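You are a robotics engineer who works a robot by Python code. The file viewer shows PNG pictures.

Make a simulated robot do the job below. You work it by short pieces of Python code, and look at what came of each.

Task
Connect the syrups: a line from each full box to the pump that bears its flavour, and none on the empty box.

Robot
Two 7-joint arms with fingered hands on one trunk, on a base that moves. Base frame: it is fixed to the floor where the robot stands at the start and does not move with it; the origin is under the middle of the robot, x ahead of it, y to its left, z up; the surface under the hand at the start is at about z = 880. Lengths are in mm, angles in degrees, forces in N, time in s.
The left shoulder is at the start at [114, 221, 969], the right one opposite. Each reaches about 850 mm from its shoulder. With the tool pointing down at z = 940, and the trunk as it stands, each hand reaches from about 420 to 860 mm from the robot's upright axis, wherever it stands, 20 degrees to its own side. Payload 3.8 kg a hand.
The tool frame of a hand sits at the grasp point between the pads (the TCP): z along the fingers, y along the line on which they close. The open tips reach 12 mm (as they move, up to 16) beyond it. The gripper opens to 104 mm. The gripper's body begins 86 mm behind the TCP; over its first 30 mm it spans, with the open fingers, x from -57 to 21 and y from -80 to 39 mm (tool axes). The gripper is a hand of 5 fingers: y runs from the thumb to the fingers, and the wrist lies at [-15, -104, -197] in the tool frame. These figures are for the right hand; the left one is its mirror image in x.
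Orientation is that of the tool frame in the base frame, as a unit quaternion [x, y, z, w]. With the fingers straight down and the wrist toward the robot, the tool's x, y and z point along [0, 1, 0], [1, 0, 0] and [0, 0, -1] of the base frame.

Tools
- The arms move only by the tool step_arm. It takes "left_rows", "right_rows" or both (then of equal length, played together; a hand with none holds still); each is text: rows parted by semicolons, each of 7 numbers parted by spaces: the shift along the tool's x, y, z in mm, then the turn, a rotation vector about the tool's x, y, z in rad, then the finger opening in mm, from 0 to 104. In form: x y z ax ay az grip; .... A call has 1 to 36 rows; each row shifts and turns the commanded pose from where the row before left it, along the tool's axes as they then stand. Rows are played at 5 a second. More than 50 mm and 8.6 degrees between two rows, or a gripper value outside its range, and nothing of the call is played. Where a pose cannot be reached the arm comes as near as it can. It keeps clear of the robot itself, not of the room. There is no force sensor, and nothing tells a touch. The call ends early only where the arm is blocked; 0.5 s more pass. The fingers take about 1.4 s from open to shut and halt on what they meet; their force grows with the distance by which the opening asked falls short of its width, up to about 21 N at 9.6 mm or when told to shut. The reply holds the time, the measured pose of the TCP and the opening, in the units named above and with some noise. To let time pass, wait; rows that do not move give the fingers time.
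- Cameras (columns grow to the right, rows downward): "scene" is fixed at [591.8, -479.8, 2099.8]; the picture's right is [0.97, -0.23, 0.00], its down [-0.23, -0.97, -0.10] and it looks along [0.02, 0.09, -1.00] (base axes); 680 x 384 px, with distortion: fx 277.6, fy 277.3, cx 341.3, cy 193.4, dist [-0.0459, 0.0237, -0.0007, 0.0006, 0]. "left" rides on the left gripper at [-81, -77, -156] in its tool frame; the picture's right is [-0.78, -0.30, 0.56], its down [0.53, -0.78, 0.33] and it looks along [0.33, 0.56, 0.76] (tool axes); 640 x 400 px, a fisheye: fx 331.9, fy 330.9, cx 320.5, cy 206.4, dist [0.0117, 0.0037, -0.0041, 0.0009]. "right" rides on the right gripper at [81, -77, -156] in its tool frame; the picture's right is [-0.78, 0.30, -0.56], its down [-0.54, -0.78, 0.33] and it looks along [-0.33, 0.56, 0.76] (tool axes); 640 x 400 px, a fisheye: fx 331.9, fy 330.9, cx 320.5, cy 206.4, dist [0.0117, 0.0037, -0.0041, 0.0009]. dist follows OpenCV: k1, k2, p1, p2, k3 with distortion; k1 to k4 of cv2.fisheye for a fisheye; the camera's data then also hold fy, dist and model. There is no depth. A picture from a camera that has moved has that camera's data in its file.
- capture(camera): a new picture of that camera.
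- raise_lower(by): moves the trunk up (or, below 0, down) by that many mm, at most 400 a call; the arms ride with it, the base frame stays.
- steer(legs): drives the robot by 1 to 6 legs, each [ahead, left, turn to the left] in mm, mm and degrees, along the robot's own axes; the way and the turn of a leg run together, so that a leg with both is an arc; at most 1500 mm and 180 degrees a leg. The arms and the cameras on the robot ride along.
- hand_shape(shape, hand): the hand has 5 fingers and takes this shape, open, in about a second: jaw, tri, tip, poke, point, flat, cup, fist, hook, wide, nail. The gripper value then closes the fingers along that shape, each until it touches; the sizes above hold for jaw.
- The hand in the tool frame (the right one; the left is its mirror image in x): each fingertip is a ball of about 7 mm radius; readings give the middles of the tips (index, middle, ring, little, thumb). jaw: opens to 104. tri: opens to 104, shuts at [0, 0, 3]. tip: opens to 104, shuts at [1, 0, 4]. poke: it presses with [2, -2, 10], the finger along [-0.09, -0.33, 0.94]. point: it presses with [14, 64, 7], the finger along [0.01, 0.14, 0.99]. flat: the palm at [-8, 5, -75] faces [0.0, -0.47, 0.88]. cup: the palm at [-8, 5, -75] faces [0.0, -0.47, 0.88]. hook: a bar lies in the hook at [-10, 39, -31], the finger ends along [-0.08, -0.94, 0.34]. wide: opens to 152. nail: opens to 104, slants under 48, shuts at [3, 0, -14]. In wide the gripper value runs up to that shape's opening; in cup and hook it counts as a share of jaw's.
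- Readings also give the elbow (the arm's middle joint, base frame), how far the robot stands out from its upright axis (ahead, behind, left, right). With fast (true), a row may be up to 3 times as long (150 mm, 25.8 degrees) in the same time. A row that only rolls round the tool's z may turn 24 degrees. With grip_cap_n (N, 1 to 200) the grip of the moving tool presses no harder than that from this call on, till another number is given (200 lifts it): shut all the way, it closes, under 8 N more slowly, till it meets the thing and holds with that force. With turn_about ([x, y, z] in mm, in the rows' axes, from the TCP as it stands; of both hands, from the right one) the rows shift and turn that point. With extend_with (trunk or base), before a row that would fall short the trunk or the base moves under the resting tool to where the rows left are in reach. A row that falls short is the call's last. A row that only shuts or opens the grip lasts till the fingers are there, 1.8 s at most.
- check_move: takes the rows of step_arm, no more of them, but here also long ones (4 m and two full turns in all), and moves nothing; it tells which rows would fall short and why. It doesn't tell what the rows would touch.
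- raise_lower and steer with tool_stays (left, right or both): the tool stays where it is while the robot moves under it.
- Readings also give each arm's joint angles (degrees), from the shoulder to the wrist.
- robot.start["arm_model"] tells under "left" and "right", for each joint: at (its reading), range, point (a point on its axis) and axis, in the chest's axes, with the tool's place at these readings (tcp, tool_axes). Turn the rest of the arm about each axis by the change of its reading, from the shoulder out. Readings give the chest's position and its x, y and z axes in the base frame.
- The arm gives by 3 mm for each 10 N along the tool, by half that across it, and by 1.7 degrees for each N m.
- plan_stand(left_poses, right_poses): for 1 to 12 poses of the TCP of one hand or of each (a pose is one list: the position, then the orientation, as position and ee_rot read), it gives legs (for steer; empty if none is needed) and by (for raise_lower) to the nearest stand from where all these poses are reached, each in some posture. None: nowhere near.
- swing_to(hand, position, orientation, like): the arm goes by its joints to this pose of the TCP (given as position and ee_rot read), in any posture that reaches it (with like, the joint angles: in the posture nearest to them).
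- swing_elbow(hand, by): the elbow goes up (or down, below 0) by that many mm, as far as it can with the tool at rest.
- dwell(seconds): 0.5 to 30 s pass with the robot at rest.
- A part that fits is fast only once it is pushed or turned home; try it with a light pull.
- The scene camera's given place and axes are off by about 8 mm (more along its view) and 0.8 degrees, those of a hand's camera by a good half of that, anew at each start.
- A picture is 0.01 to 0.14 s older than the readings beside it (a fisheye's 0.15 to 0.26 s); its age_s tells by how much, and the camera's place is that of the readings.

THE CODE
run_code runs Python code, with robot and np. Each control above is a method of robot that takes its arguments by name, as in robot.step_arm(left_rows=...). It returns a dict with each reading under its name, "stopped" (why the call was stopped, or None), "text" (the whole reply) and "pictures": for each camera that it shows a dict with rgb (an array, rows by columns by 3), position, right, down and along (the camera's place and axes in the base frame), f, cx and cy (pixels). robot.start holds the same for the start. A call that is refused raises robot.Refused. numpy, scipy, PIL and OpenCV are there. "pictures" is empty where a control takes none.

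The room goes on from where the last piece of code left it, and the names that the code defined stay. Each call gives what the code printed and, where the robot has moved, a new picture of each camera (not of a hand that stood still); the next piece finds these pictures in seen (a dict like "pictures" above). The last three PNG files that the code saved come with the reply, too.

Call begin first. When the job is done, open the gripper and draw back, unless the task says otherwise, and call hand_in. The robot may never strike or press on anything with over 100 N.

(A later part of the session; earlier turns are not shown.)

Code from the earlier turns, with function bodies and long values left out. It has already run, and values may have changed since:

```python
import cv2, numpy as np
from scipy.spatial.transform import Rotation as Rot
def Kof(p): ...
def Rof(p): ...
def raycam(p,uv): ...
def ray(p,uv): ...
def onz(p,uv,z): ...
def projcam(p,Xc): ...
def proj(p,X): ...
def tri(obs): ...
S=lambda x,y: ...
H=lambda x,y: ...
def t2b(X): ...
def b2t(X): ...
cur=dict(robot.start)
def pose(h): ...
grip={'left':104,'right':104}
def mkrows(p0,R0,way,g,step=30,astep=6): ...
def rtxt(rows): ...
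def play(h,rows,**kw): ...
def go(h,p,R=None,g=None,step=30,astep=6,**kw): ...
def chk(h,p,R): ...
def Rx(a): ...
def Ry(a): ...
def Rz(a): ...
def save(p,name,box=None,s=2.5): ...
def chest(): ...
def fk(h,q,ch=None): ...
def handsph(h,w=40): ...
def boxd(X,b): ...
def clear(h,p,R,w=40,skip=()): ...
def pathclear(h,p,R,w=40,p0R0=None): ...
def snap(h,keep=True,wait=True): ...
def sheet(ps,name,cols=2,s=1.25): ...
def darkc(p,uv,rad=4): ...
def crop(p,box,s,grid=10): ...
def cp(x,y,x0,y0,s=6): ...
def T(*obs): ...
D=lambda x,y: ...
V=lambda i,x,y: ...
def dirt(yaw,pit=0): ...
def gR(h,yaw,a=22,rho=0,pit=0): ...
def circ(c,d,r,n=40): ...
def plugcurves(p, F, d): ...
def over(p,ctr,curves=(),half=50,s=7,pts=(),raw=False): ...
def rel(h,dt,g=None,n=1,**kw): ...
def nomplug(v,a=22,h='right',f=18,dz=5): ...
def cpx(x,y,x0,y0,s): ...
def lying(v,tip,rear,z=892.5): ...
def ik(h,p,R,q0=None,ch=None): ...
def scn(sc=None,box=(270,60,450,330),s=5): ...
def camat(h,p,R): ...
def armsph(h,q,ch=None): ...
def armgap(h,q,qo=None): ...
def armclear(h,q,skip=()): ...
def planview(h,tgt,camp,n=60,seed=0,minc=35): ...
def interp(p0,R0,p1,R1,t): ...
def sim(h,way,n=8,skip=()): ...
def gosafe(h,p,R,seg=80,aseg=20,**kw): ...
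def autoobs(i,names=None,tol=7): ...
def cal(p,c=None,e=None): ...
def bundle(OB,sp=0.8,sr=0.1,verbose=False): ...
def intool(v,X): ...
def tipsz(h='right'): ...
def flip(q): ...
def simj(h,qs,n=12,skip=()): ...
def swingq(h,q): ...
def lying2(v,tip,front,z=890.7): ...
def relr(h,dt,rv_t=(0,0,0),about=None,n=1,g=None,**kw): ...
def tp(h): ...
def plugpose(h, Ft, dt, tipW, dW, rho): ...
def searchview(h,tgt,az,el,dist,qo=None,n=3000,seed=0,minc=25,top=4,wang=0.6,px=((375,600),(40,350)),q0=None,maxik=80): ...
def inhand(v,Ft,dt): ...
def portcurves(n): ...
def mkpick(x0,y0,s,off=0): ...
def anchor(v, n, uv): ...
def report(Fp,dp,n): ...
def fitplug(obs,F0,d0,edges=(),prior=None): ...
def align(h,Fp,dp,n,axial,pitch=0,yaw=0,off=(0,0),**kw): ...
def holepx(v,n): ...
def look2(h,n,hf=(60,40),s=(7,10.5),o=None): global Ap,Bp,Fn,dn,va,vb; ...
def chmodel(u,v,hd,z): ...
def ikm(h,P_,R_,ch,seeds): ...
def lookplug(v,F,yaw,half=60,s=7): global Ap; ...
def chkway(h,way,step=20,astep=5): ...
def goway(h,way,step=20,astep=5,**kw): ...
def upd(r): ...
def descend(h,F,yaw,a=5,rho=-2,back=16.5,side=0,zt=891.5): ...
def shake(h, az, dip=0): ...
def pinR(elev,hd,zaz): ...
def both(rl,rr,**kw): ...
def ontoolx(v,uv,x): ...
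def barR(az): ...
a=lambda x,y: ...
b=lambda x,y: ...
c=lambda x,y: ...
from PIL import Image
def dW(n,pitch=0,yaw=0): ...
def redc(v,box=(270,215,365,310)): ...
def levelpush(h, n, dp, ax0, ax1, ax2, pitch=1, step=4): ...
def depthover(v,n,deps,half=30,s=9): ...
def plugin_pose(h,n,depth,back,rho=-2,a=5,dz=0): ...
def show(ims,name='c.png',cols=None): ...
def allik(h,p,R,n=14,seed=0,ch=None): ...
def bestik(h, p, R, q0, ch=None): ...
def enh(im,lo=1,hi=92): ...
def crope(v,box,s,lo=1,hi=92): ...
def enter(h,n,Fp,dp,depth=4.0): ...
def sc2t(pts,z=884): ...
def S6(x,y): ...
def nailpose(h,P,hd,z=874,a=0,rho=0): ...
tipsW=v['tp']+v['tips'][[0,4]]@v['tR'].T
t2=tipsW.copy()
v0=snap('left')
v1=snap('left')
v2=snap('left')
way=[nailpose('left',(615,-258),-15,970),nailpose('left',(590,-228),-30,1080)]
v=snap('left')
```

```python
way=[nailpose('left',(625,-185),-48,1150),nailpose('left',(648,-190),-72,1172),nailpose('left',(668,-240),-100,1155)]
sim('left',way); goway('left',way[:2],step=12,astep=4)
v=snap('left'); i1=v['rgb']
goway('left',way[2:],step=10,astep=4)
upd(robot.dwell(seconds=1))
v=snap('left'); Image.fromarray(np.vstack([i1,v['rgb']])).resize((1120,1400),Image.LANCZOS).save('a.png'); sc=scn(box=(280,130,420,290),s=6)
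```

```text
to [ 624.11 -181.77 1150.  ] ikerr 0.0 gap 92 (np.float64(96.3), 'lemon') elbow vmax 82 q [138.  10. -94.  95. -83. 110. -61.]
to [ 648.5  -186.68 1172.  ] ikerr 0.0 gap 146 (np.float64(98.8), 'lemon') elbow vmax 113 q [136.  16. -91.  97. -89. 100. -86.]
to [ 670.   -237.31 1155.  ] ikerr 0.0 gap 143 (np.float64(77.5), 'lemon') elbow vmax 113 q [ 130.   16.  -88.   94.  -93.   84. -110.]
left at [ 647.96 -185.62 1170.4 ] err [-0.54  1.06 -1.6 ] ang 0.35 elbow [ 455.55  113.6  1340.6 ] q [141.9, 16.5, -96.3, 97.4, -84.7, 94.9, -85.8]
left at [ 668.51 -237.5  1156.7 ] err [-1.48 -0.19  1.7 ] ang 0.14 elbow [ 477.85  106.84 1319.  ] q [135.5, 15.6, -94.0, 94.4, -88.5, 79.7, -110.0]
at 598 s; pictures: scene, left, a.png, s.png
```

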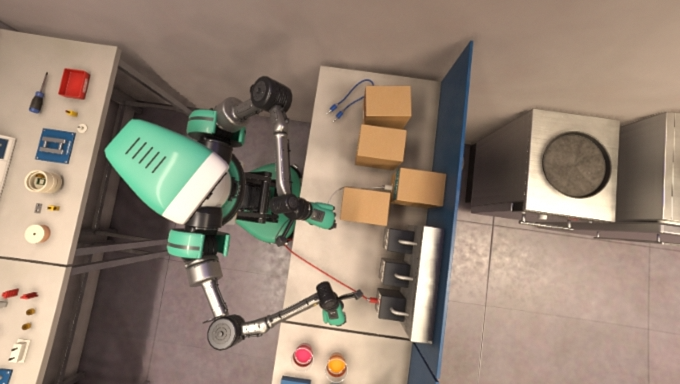

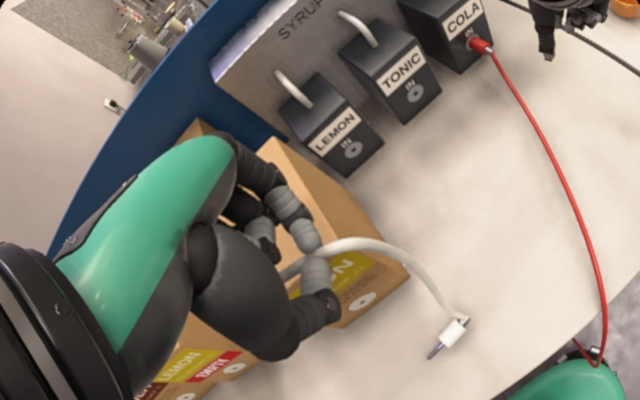

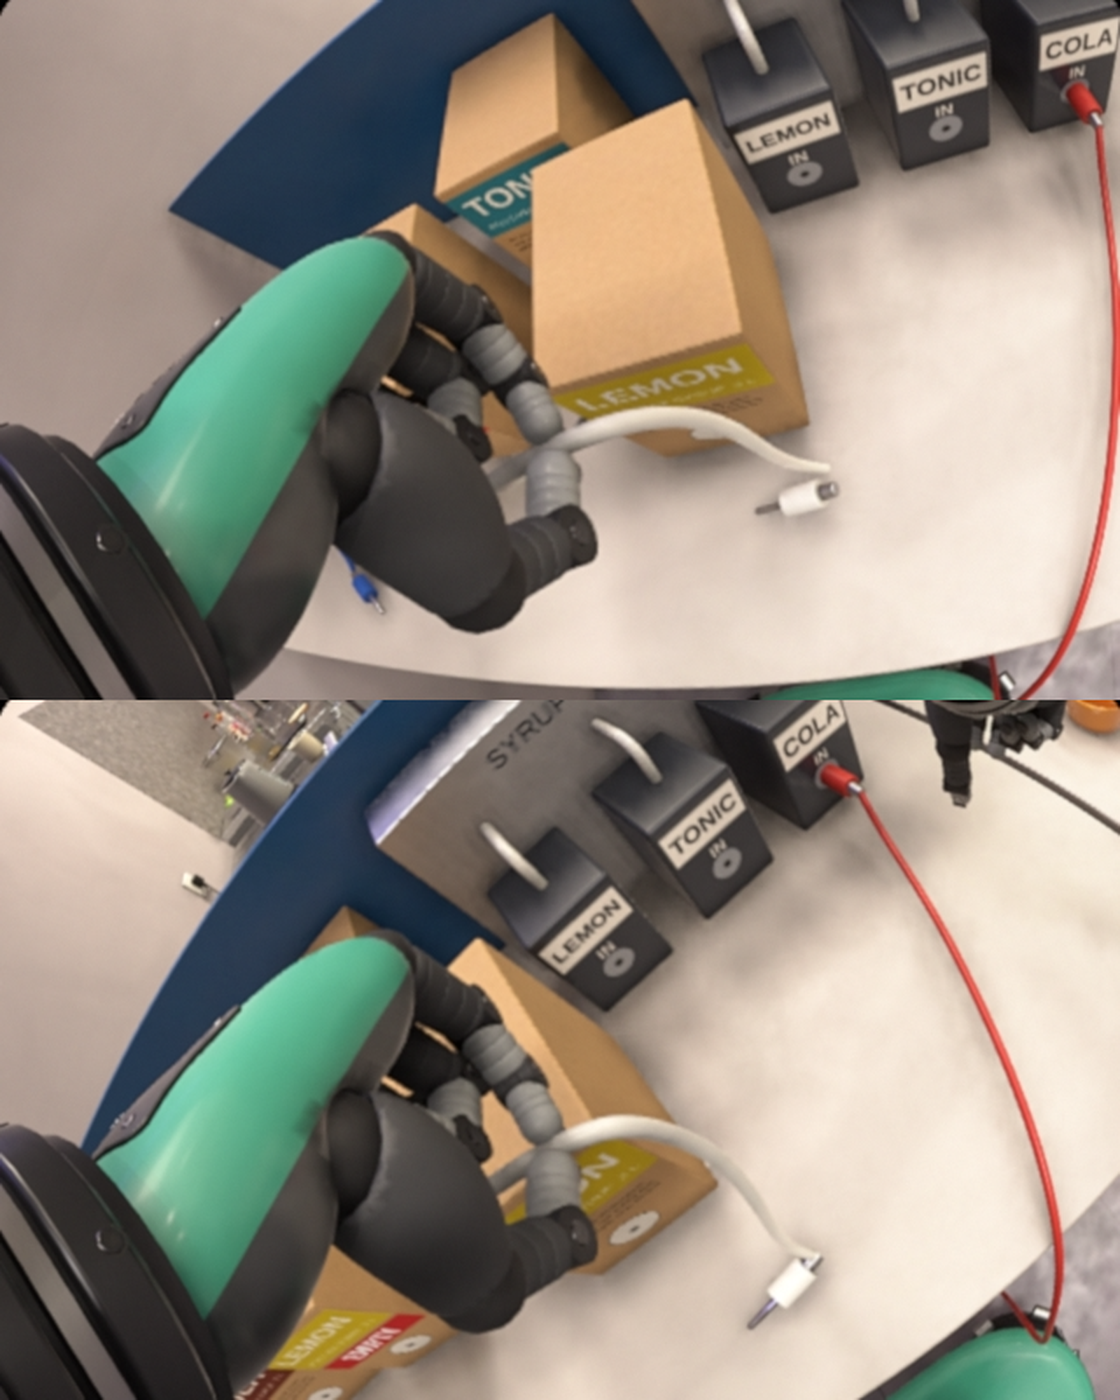

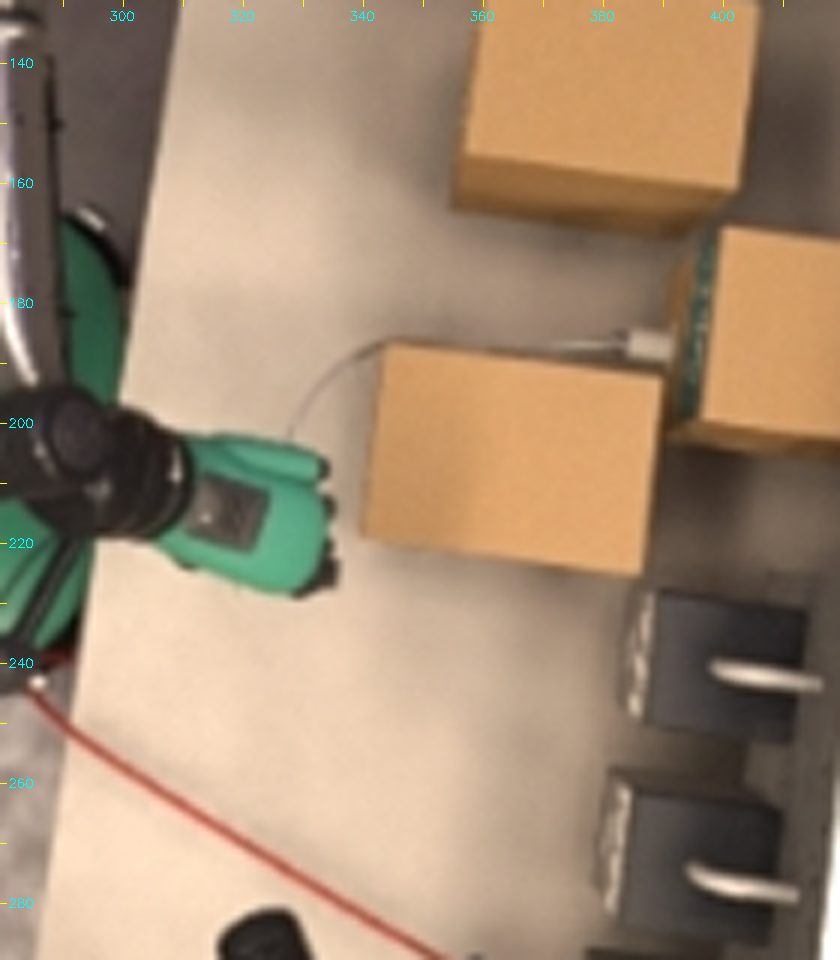

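```python
vL=v
Rs=shake('right',100,22)
p0,R0=pose('right')
way=[(t2b([740,-480,1010]),interp(p0,R0,p0,Rs,0.55)[1]),(t2b([680,-385,985]),Rs)]
sim('right',way+[(t2b([655,-225,975]),Rs),(t2b([700,-300,975]),shake('right',90,22)),(t2b([810,-385,965]),shake('right',75,22))])
print(chkway('right',way))
```

```text
to [ 740. -480. 1010.] ikerr 0.0 gap 155 (np.float64(105.7), 'table') elbow vmax -633 q [ 122.   87. -110.  110.   89.  -50.   71.]
to [ 680. -385.  985.] ikerr 0.0 gap 189 (np.float64(64.4), 'table') elbow vmax -675 q [ 59.  86. -65. 106. 162. -39. -13.]
to [ 655. -225.  975.] ikerr 0.0 gap 103 (np.float64(16.8), 'lemon') elbow vmax -657 q [ 73.  74. -82. 122. 130. -13.  19.]
to [ 700. -300.  975.] ikerr 0.0 gap 109 (np.float64(17.2), 'lemon') elbow vmax -659 q [ 66.  80. -75. 117. 140. -13.  11.]
to [ 810. -385.  965.] ikerr 0.0 gap 155 (np.float64(44.4), 'table') elbow vmax -655 q [ 71.  73. -77.  98. 139. -11.  15.]
True
at 598 s; pictures: scene
```

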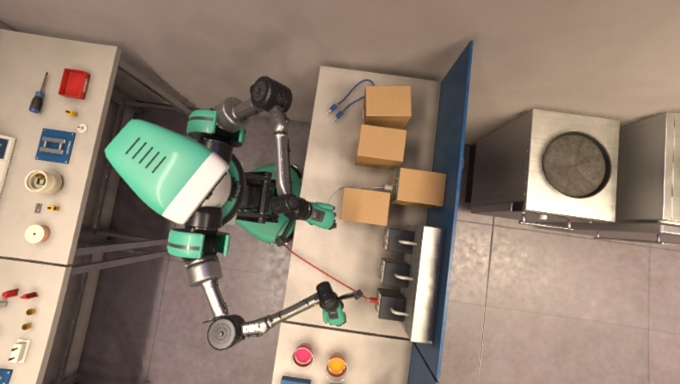

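```python
Rs=shake('right',95,38)
way=[(t2b([745,-480,1000]),interp(p0,R0,p0,Rs,0.55)[1]),(t2b([675,-375,975]),Rs)]
sim('right',way+[(t2b([652,-235,965]),Rs),(t2b([700,-310,965]),shake('right',88,38)),(t2b([810,-385,960]),shake('right',75,38))])
goway('right',[way[0],(way[1][0],Rs,70)],step=20,astep=4)
vr=snap('right'); vl=snap('left',wait=False); Image.fromarray(np.vstack([vr['rgb'],vl['rgb']])).resize((1280,1600),Image.LANCZOS).save('a.png')
```

```text
to [ 745. -480. 1000.] ikerr 0.0 gap 151 (np.float64(99.7), 'table') elbow vmax -630 q [ 123.   83. -111.  112.   78.  -55.   77.]
to [ 675. -375.  975.] ikerr 0.0 gap 172 (np.float64(69.1), 'table') elbow vmax -674 q [ 116.   90. -117.  117.  128.  -29.   14.]
to [ 652. -235.  965.] ikerr 0.0 gap 75 (np.float64(24.2), 'lemon') elbow vmax -658 q [ 111.   74. -117.  130.   67.  -17.   83.]
to [ 700. -310.  965.] ikerr 0.0 gap 79 (np.float64(25.7), 'lemon') elbow vmax -659 q [ 114.   79. -119.  122.   89.  -16.   61.]
to [ 810. -385.  960.] ikerr 0.0 gap 120 (np.float64(54.1), 'table') elbow vmax -650 q [ 112.   70. -118.  101.   95.  -14.   61.]
right at [ 674.64 -374.83  973.2 ] err [-0.36  0.17 -1.8 ] ang 0.54 elbow [ 287.64 -679.02 1139.3 ] q [109.7, 89.7, -111.4, 117.7, 126.6, -29.1, 15.9]
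at 604 s; pictures: scene, right, a.png
```

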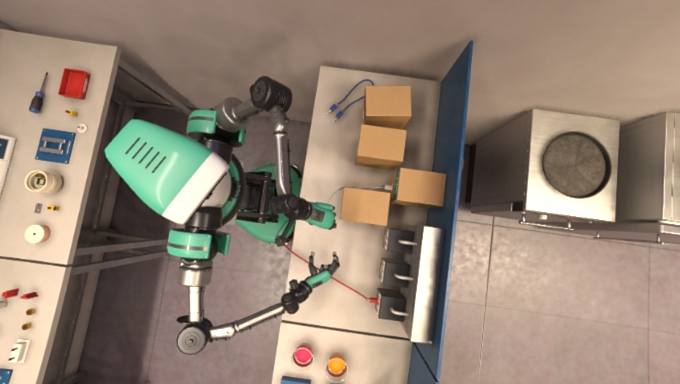

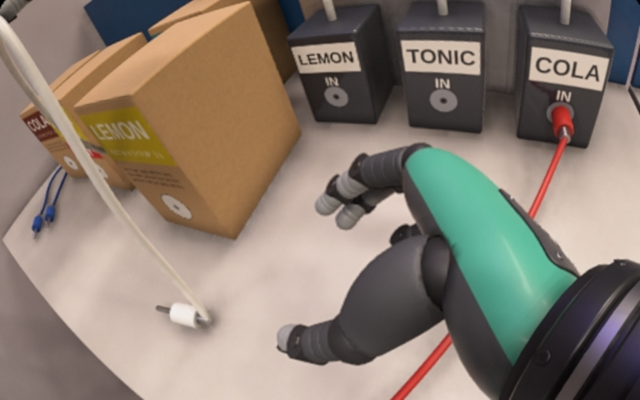

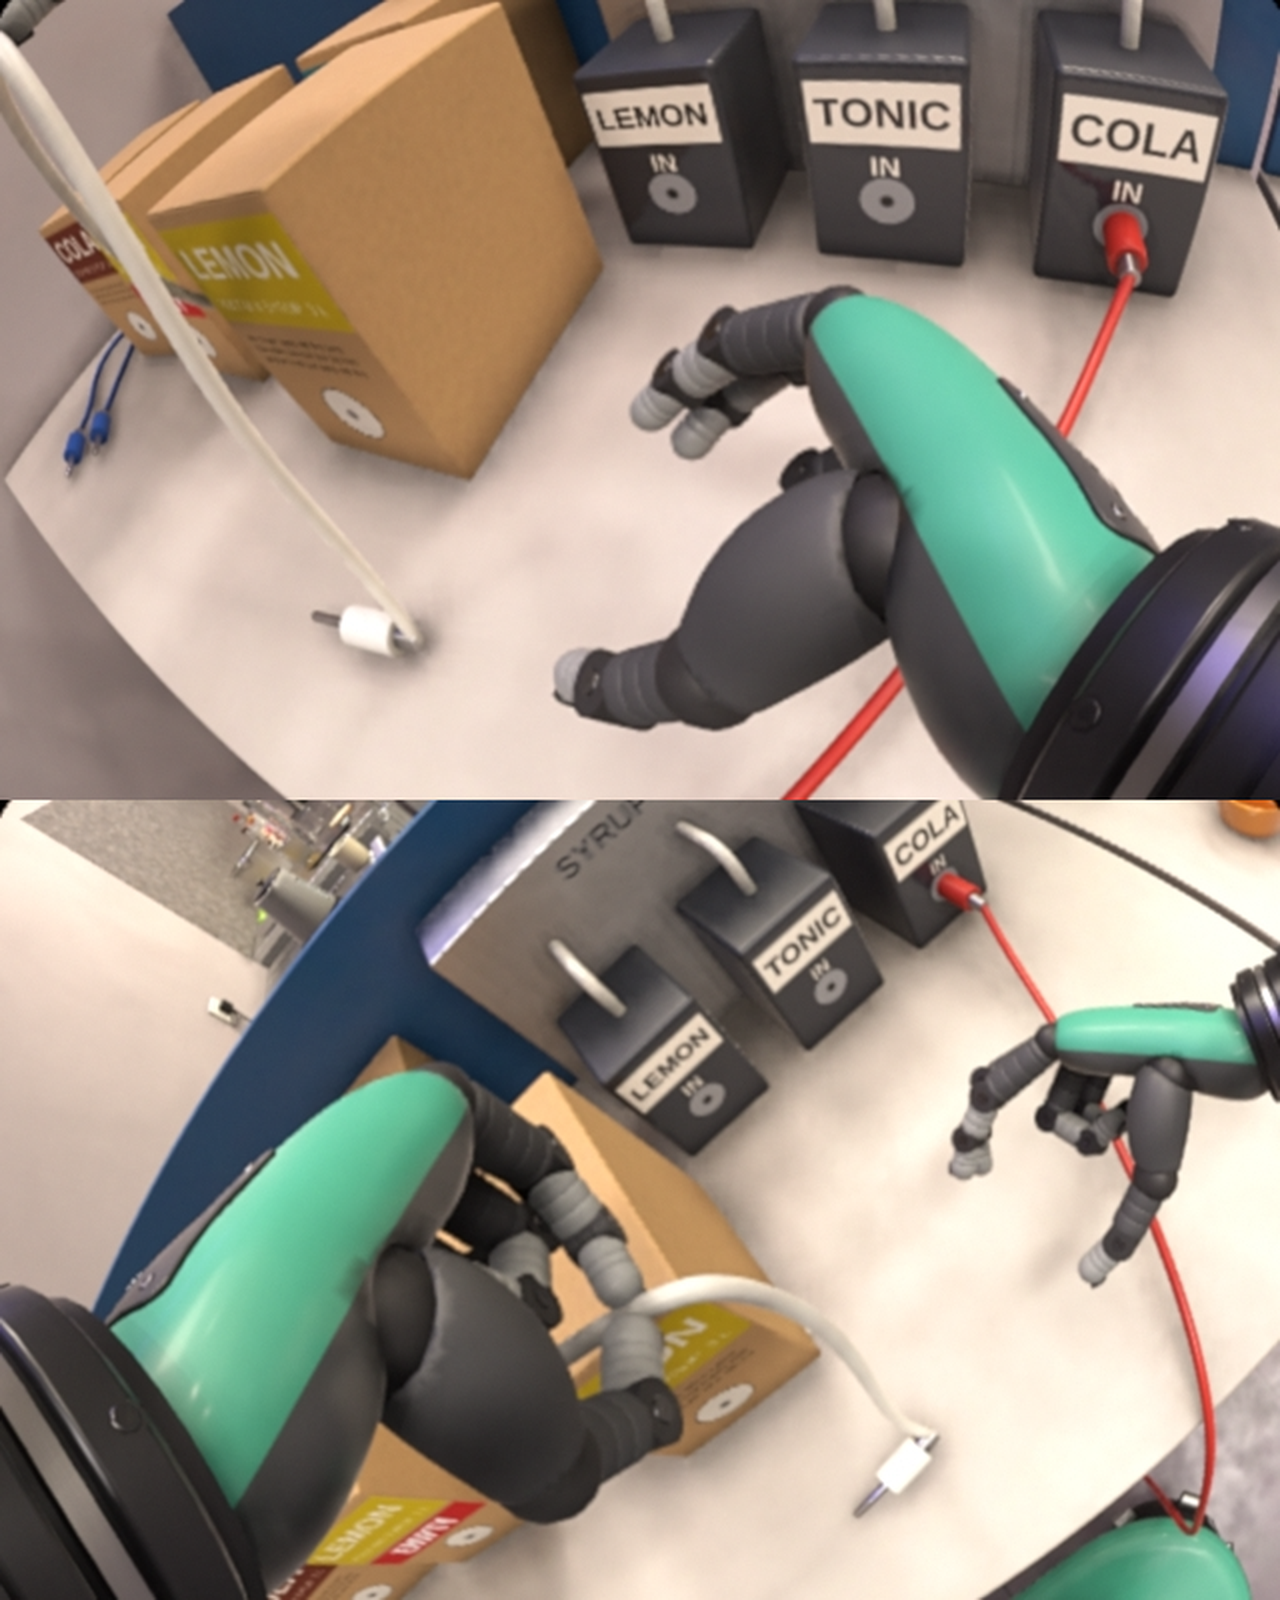

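```python
for nm,a,b in (('tip',(316,616),(858,713)),('end',(416,642),(934,638))):
    print(nm,b2t(onz(cal(vr),[np.array(a)/2-.25],890.5)),b2t(onz(cal(vl),[np.array(b)/2-.25],890.5)))
cr=np.array([(416,640),(385,595),(330,535),(270,455),(215,385),(160,300),(110,210),(60,125)])/2-.25
cl=np.array([(930,636),(900,618),(870,580),(840,540),(800,502),(760,487),(700,484),(650,500)])/2-.25
tt=np.linspace(0,1,200); clf=np.stack([np.interp(tt,np.linspace(0,1,len(cl)),cl[:,i]) for i in (0,1)],1)
qa,qb=cal(vr),cal(vl); Db=ray(qb,clf); C3=[]
for uv in cr:
    da=ray(qa,uv)[0]; w=qb['position']-qa['position']; n=np.cross(da,Db); dist=np.abs(n@w)/np.linalg.norm(n,axis=1); k=dist.argmin()
    s=np.linalg.lstsq(np.stack([da,-Db[k]],1),w,rcond=None)[0]; X=qa['position']+s[0]*da; C3.append(b2t(X)); print(b2t(X).round(),'%.1f'%dist[k],k)
```

```text
tip [[ 619.88 -184.82  890.5 ]] [[ 620.01 -187.1   890.5 ]]
end [[ 631.26 -251.75  890.5 ]] [[ 629.94 -252.2   890.5 ]]
[ 632. -251.  890.] 0.4 0
[ 640. -250.  921.] 0.1 18
[ 645. -253.  968.] 0.2 34
[ 650. -259. 1014.] 0.4 53
[ 652. -263. 1047.] 0.2 67
[ 655. -268. 1080.] 0.3 86
[ 659. -270. 1108.] 0.2 107
[ 662. -267. 1135.] 0.1 137
at 604 s; pictures: none, as the robot has not moved
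```

```python
way=[(t2b([648,-310,935]),Rs),(t2b([639,-232,928]),Rs)]
sim('right',way); goway('right',way,step=14,astep=4)
v0=snap('right')
play('right',[[0,0,0,0,0,0,0]],grip_cap_n=10); tp('right')
vr=snap('right'); vl=snap('left',wait=False)
show([crop(v0,(220,130,420,360),3.5),crop(vr,(220,130,420,360),3.5)],'a.png'); show([crop(vl,(340,200,600,400),4)],'b.png')
```

```text
to [ 648. -310.  935.] ikerr 0.0 gap 148 (np.float64(29.1), 'table') elbow vmax -674 q [ 106.   86. -117.  126.  108.  -16.   33.]
to [ 639. -232.  928.] ikerr 0.0 gap 96 (np.float64(22.1), 'table') elbow vmax -659 q [  96.   75. -108.  130.   52.  -16.   91.]
right at [ 638.57 -231.21  928.8 ] err [-0.43  0.79  0.8 ] ang 0.62 elbow [ 360.09 -657.63 1134.3 ] q [96.0, 74.3, -109.0, 130.1, 50.3, -15.2, 92.8]
right w 0.0 [ 8.9  2.1  4.3 -7.9  2.2  5.3 -0.2 -6.4  5.5] t 610.5
at 611 s; pictures: scene, right, a.png, b.png
```

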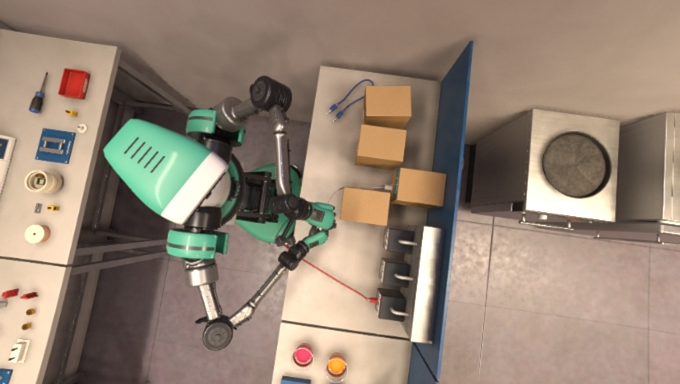

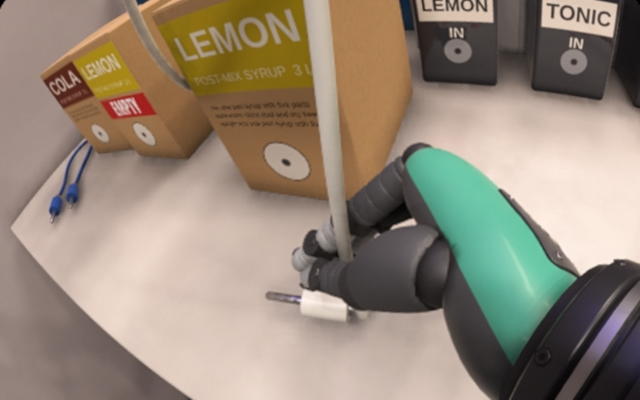

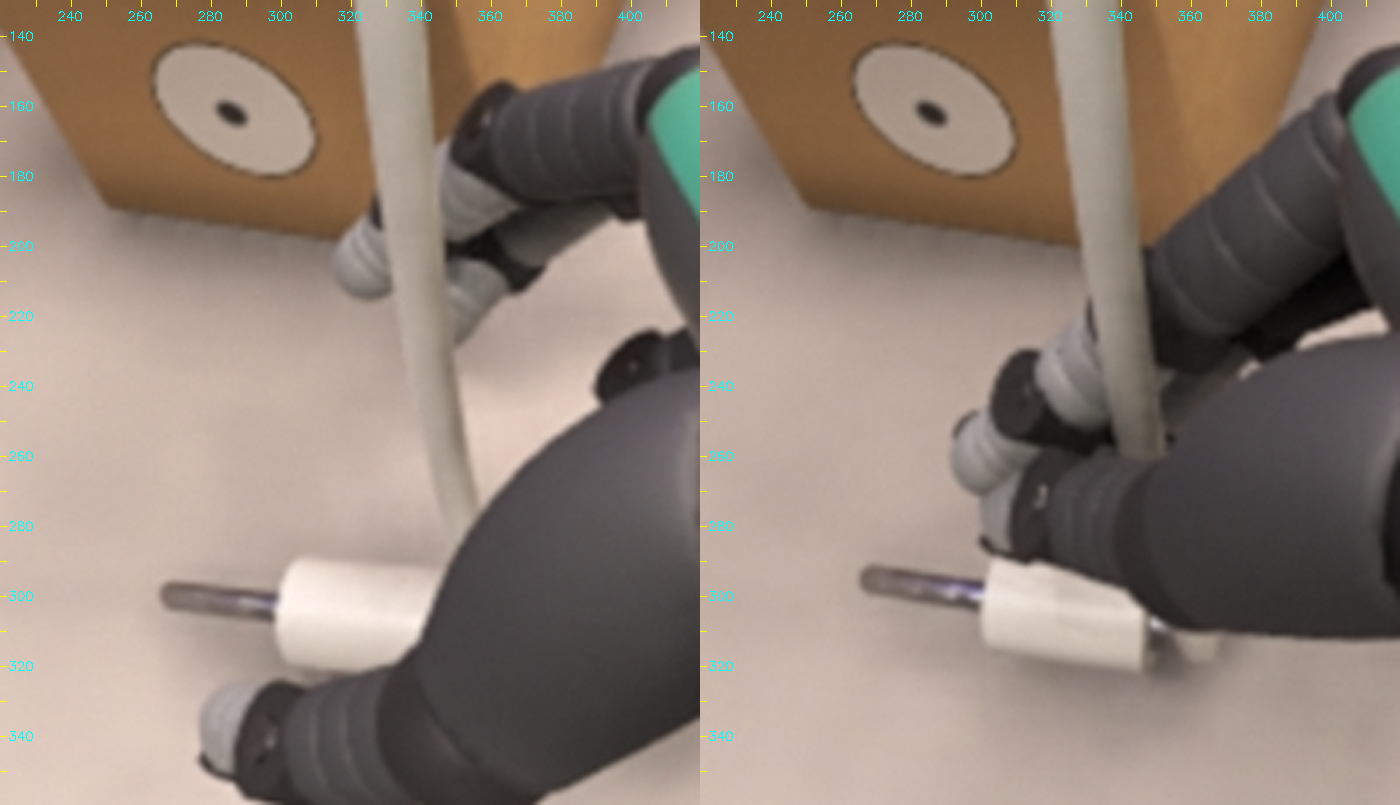

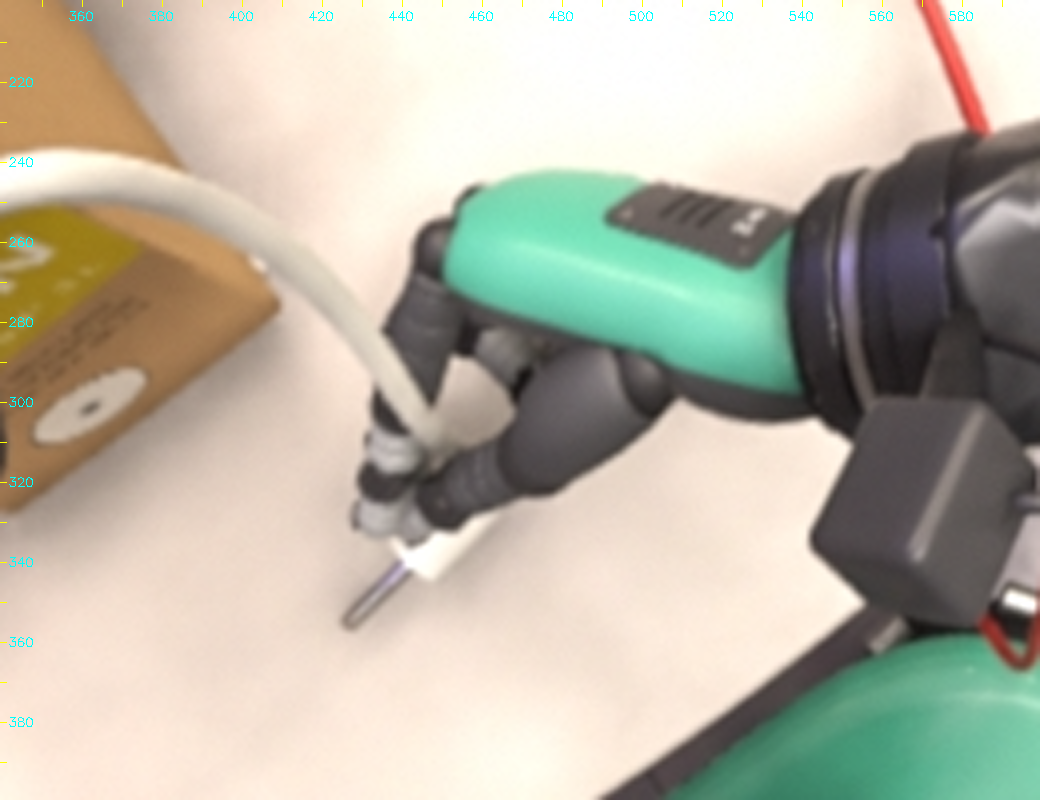

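```python
def rowsN(p0,R0,p1,R1,g,n):
    rv=Rot.from_matrix(R0.T@R1).as_rotvec()/n; dR=Rot.from_rotvec(rv).as_matrix(); dp=(p1-p0)/n; R=R0; rows=[]
    for i in range(n): rows.append(list(R.T@dp)+list(rv)+[g]); R=R@dR
    return rows
def go2(wl,wr,step=12,astep=4,check=True,**kw):
    (pl,Rl),(pr,Rr)=pose('left'),pose('right'); L=[];Rw=[]
    for a,b in zip(wl,wr):
        n=int(np.ceil(max(np.linalg.norm(a[0]-pl)/step,np.linalg.norm(b[0]-pr)/step,np.degrees(Rot.from_matrix(Rl.T@a[1]).magnitude())/astep,np.degrees(Rot.from_matrix(Rr.T@b[1]).magnitude())/astep,1)))
        L+=rowsN(pl,Rl,a[0],a[1],a[2] if len(a)>2 else grip['left'],n); Rw+=rowsN(pr,Rr,b[0],b[1],b[2] if len(b)>2 else grip['right'],n); (pl,Rl),(pr,Rr)=a[:2],b[:2]
    if check and len(L)<=36:
        t=robot.check_move(left_rows=rtxt(L),right_rows=rtxt(Rw))['text']
        if 'short' in t.split('\n')[0] or not t.startswith('every row'): print(t[:600]); raise RuntimeError('check')
    r=both(L,Rw,**kw)
    print(len(L),'rows',r['stopped'],'L',b2t(pose('left')[0]),b2t(pose('left')[0]-pl),'R',b2t(pose('right')[0]),b2t(pose('right')[0]-pr)); return r
def sim2(wl,wr):
    ql,qr=np.array(cur['left_joint angles']),np.array(cur['right_joint angles']); (pl,Rl),(pr,Rr)=pose('left'),pose('right')
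    for a,b in zip(wl,wr):
        g=1e9;el=er=0;cl_=cr_=(1e9,'')
        for t in (1/3,2/3,1):
            ql,e1,_=ik('left',*interp(pl,Rl,a[0],a[1],t),ql); qr,e2,_=ik('right',*interp(pr,Rr,b[0],b[1],t),qr); el=max(el,e1);er=max(er,e2)
            g=min(g,armgap('left',ql,qr)); cl_=min(cl_,armclear('left',ql)); cr_=min(cr_,armclear('right',qr))
        print('gap %.0f err %.1f %.1f'%(g,el,er),cl_,cr_,ql.round(),qr.round()); (pl,Rl),(pr,Rr)=a[:2],b[:2]
def ringpose(c,az,dip=38):
    R=shake('right',az,dip); return t2b(c)-R@np.array([0,2,-22]),R
WL=[nailpose('left',P,hd,z) for P,hd,z in (((655,-255),-100,1132),((640,-278),-100,1090),((628,-290),-98,1050),((620,-300),-98,990),((578,-272),-98,925))]
WR=[ringpose(c,az) for c,az in (((675,-320,940),95),((755,-348,940),92),((805,-372,940),88),((805,-428,940),88),((740,-415,938),88))]
sim2(WL,WR)
```

```text
gap 98 err 0.0 0.0 (np.float64(66.1), 'lemon') (np.float64(20.5), 'table') [ 134.   14.  -95.   98.  -90.   78. -105.] [  97.   80. -108.  121.  108.  -15.   33.]
gap 83 err 0.0 0.0 (np.float64(58.1), 'lemon') (np.float64(20.5), 'table') [132.  10. -98. 100. -94.  76. -98.] [  91.   71. -100.  104.  124.  -19.   19.]
gap 84 err 0.0 0.0 (np.float64(52.1), 'lemon') (np.float64(20.5), 'table') [ 131.    7. -100.  103.  -97.   75.  -90.] [ 90.  66. -97.  92. 128. -21.  16.]
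gap 107 err 0.0 0.0 (np.float64(51.2), 'lemon') (np.float64(20.5), 'table') [ 127.    3. -105.  105. -103.   72.  -83.] [ 85.  69. -91.  87. 138. -28.   4.]
gap 126 err 0.0 0.0 (np.float64(32.0), 'table') (np.float64(18.5), 'table') [ 124.    5. -111.  117. -113.   71.  -70.] [ 85.  80. -94. 104. 132. -22.   9.]
at 611 s; pictures: none, as the robot has not moved
```

```python
go2(WL[:3],WR[:3],step=11)
vr=snap('right'); vl=snap('left',wait=False); Image.fromarray(np.vstack([vr['rgb'],vl['rgb']])).resize((1120,1400),Image.LANCZOS).save('a.png')
```

```text
22 rows None L [ 629.72 -289.35 1049.6 ] [-0.18 -2.11 -0.4 ] R [ 803.84 -355.65  928.1 ] [ 0.24 -1.05  1.64]
at 617 s; pictures: scene, right, left, a.png
```

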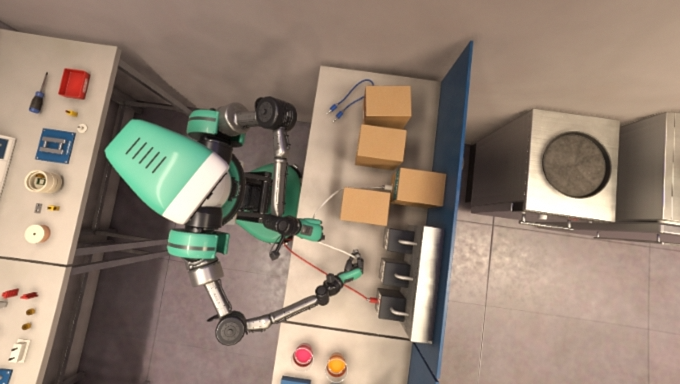

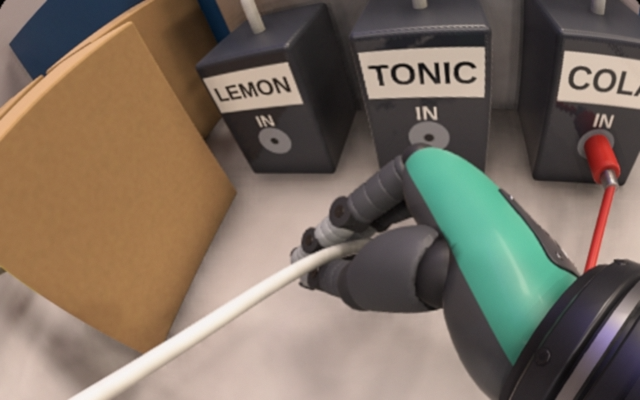

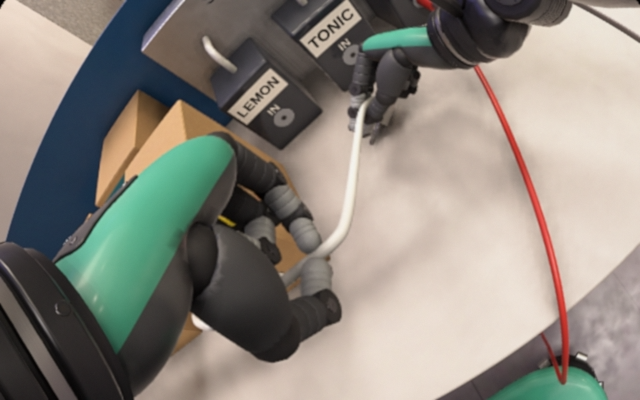

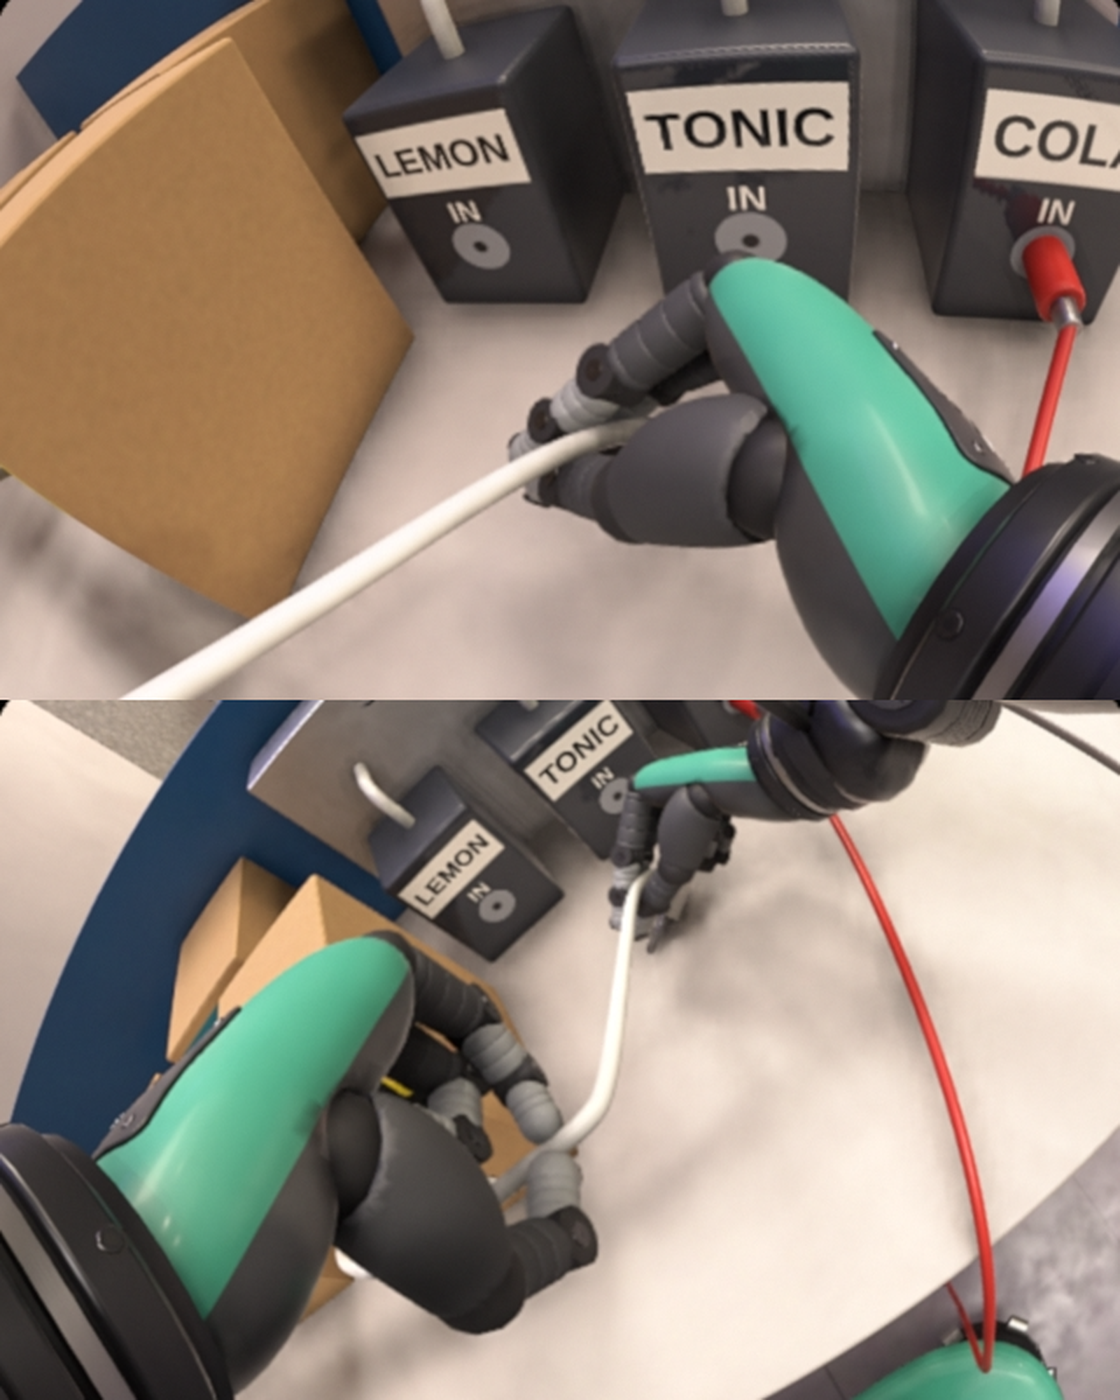

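```python
WL2=[nailpose('left',P,hd,z) for P,hd,z in (((632,-312),-100,1000),((610,-300),-100,965),((575,-275),-100,925))]
WR2=[ringpose(c,az) for c,az in (((808,-440,940),88),((775,-452,939),88),((725,-432,938),88))]
sim2(WL2,WR2); go2(WL2,WR2,step=9)
vr=snap('right'); vl=snap('left',wait=False); Image.fromarray(np.vstack([vr['rgb'],vl['rgb']])).resize((1120,1400),Image.LANCZOS).save('a.png')
```

```text
gap 105 err 0.0 0.0 (np.float64(49.3), 'lemon') (np.float64(20.5), 'table') [ 127.    2. -104.  101. -102.   71.  -88.] [ 90.  69. -97.  85. 144. -29.  -1.]
gap 146 err 0.0 0.0 (np.float64(54.6), 'lemon') (np.float64(19.5), 'table') [ 125.    3. -107.  107. -107.   70.  -81.] [ 90.  76. -98.  92. 144. -28.  -2.]
gap 132 err 0.0 0.0 (np.float64(32.0), 'table') (np.float64(18.5), 'table') [ 124.    5. -111.  117. -113.   70.  -71.] [  91.   84. -100.  106.  137.  -23.    4.]
20 rows None L [ 576.56 -272.26  924.9 ] [-0.43  0.04 -0.1 ] R [ 721.83 -414.34  921.8 ] [-1.78  0.26 -2.66]
at 622 s; pictures: scene, right, left, a.png
```

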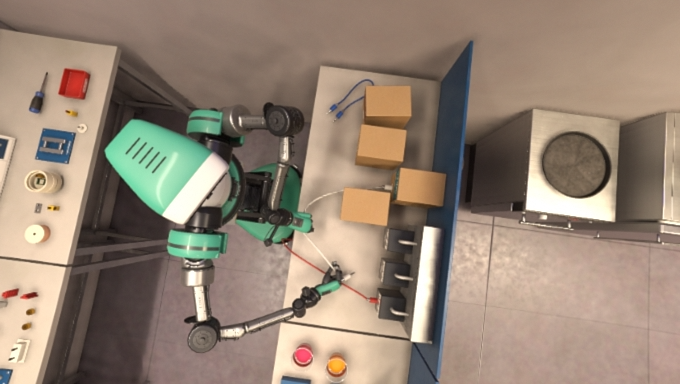

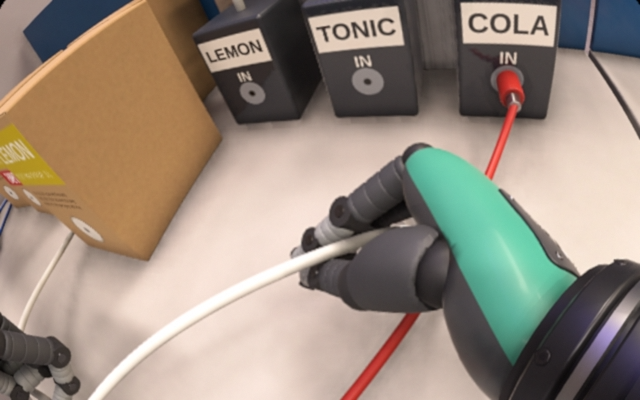

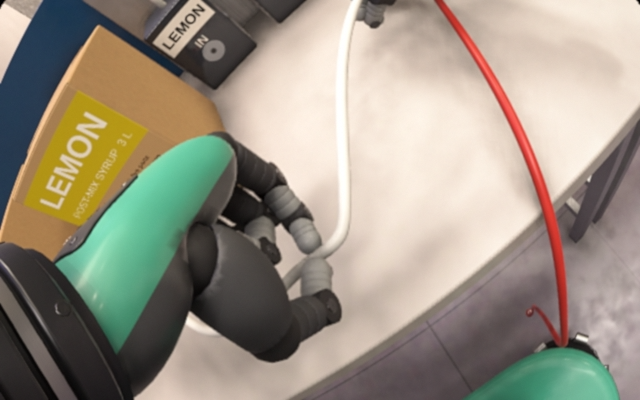

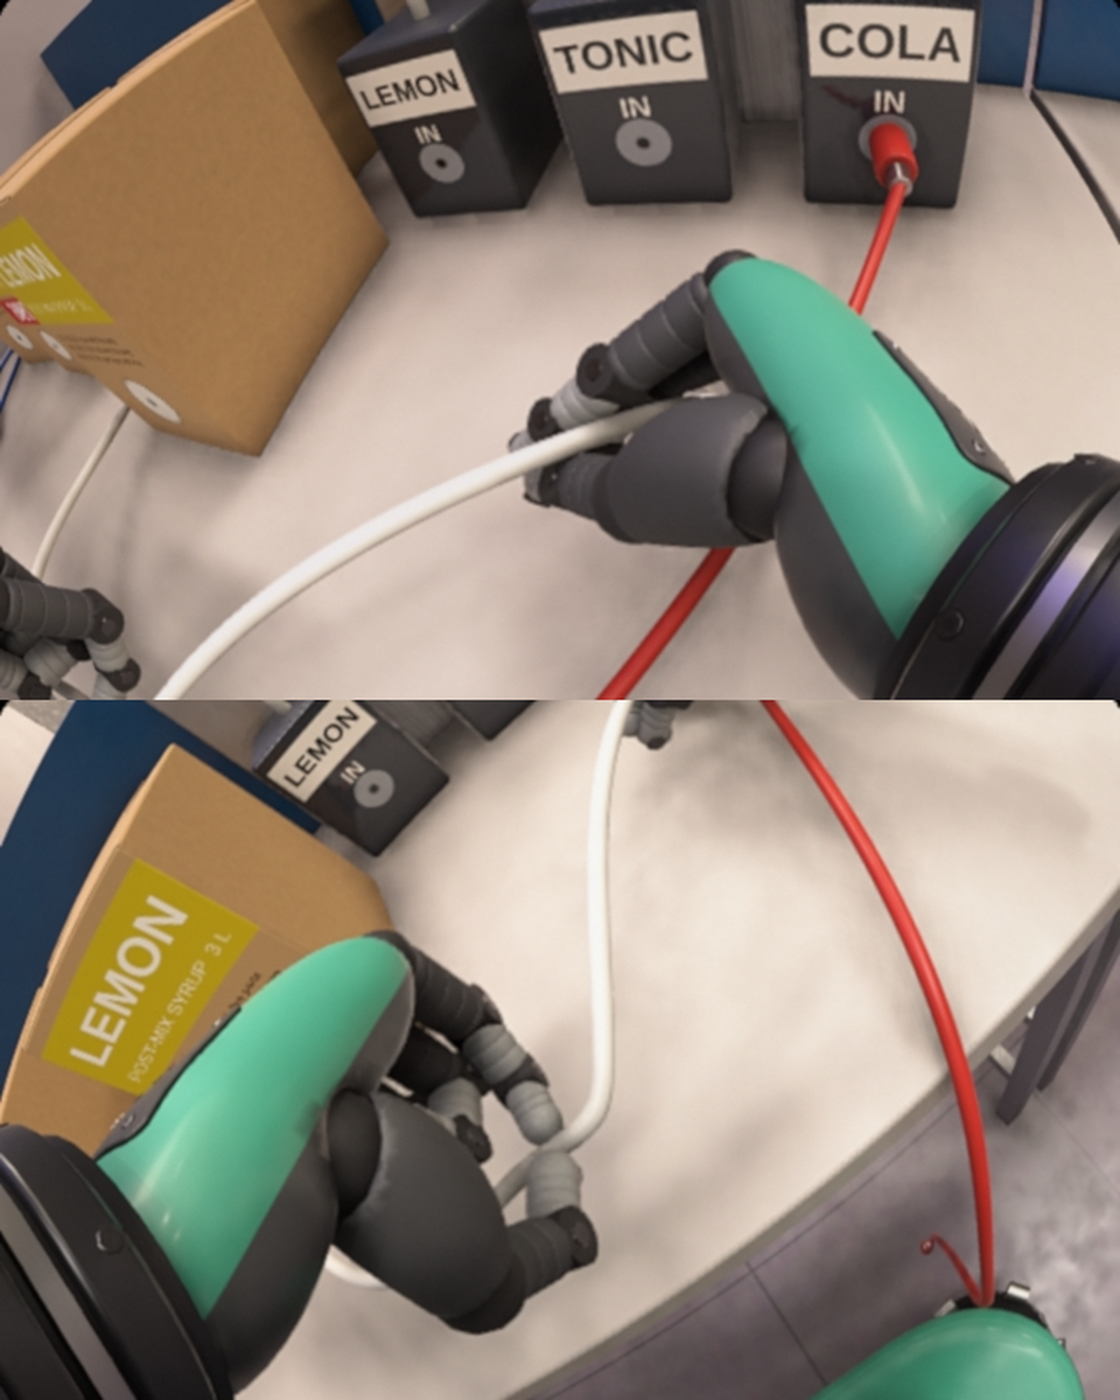

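```python
rel('right',[-5,32,0],n=4)
play('right',[[0,0,0,0,0,0,45]])
rel('right',[0,-75,12],n=7)
rel('right',[0,-10,55],n=3)
vr=snap('right'); Image.fromarray(vr['rgb']).resize((1280,800),Image.LANCZOS).save('a.png'); sc=scn(box=(280,160,420,320),s=6)
```

```text
right at(t) [ 719.03 -382.21  923.8 ] moved [-2.99 32.06  2.1 ] w 0.0
right at(t) [ 717.81 -458.84  933.6 ] moved [ -1.16 -76.5   10.  ] w 44.8
right at(t) [ 719.56 -467.59  990.7 ] moved [ 1.75 -8.75 57.1 ] w 44.8
at 628 s; pictures: scene, right, a.png, s.png
```

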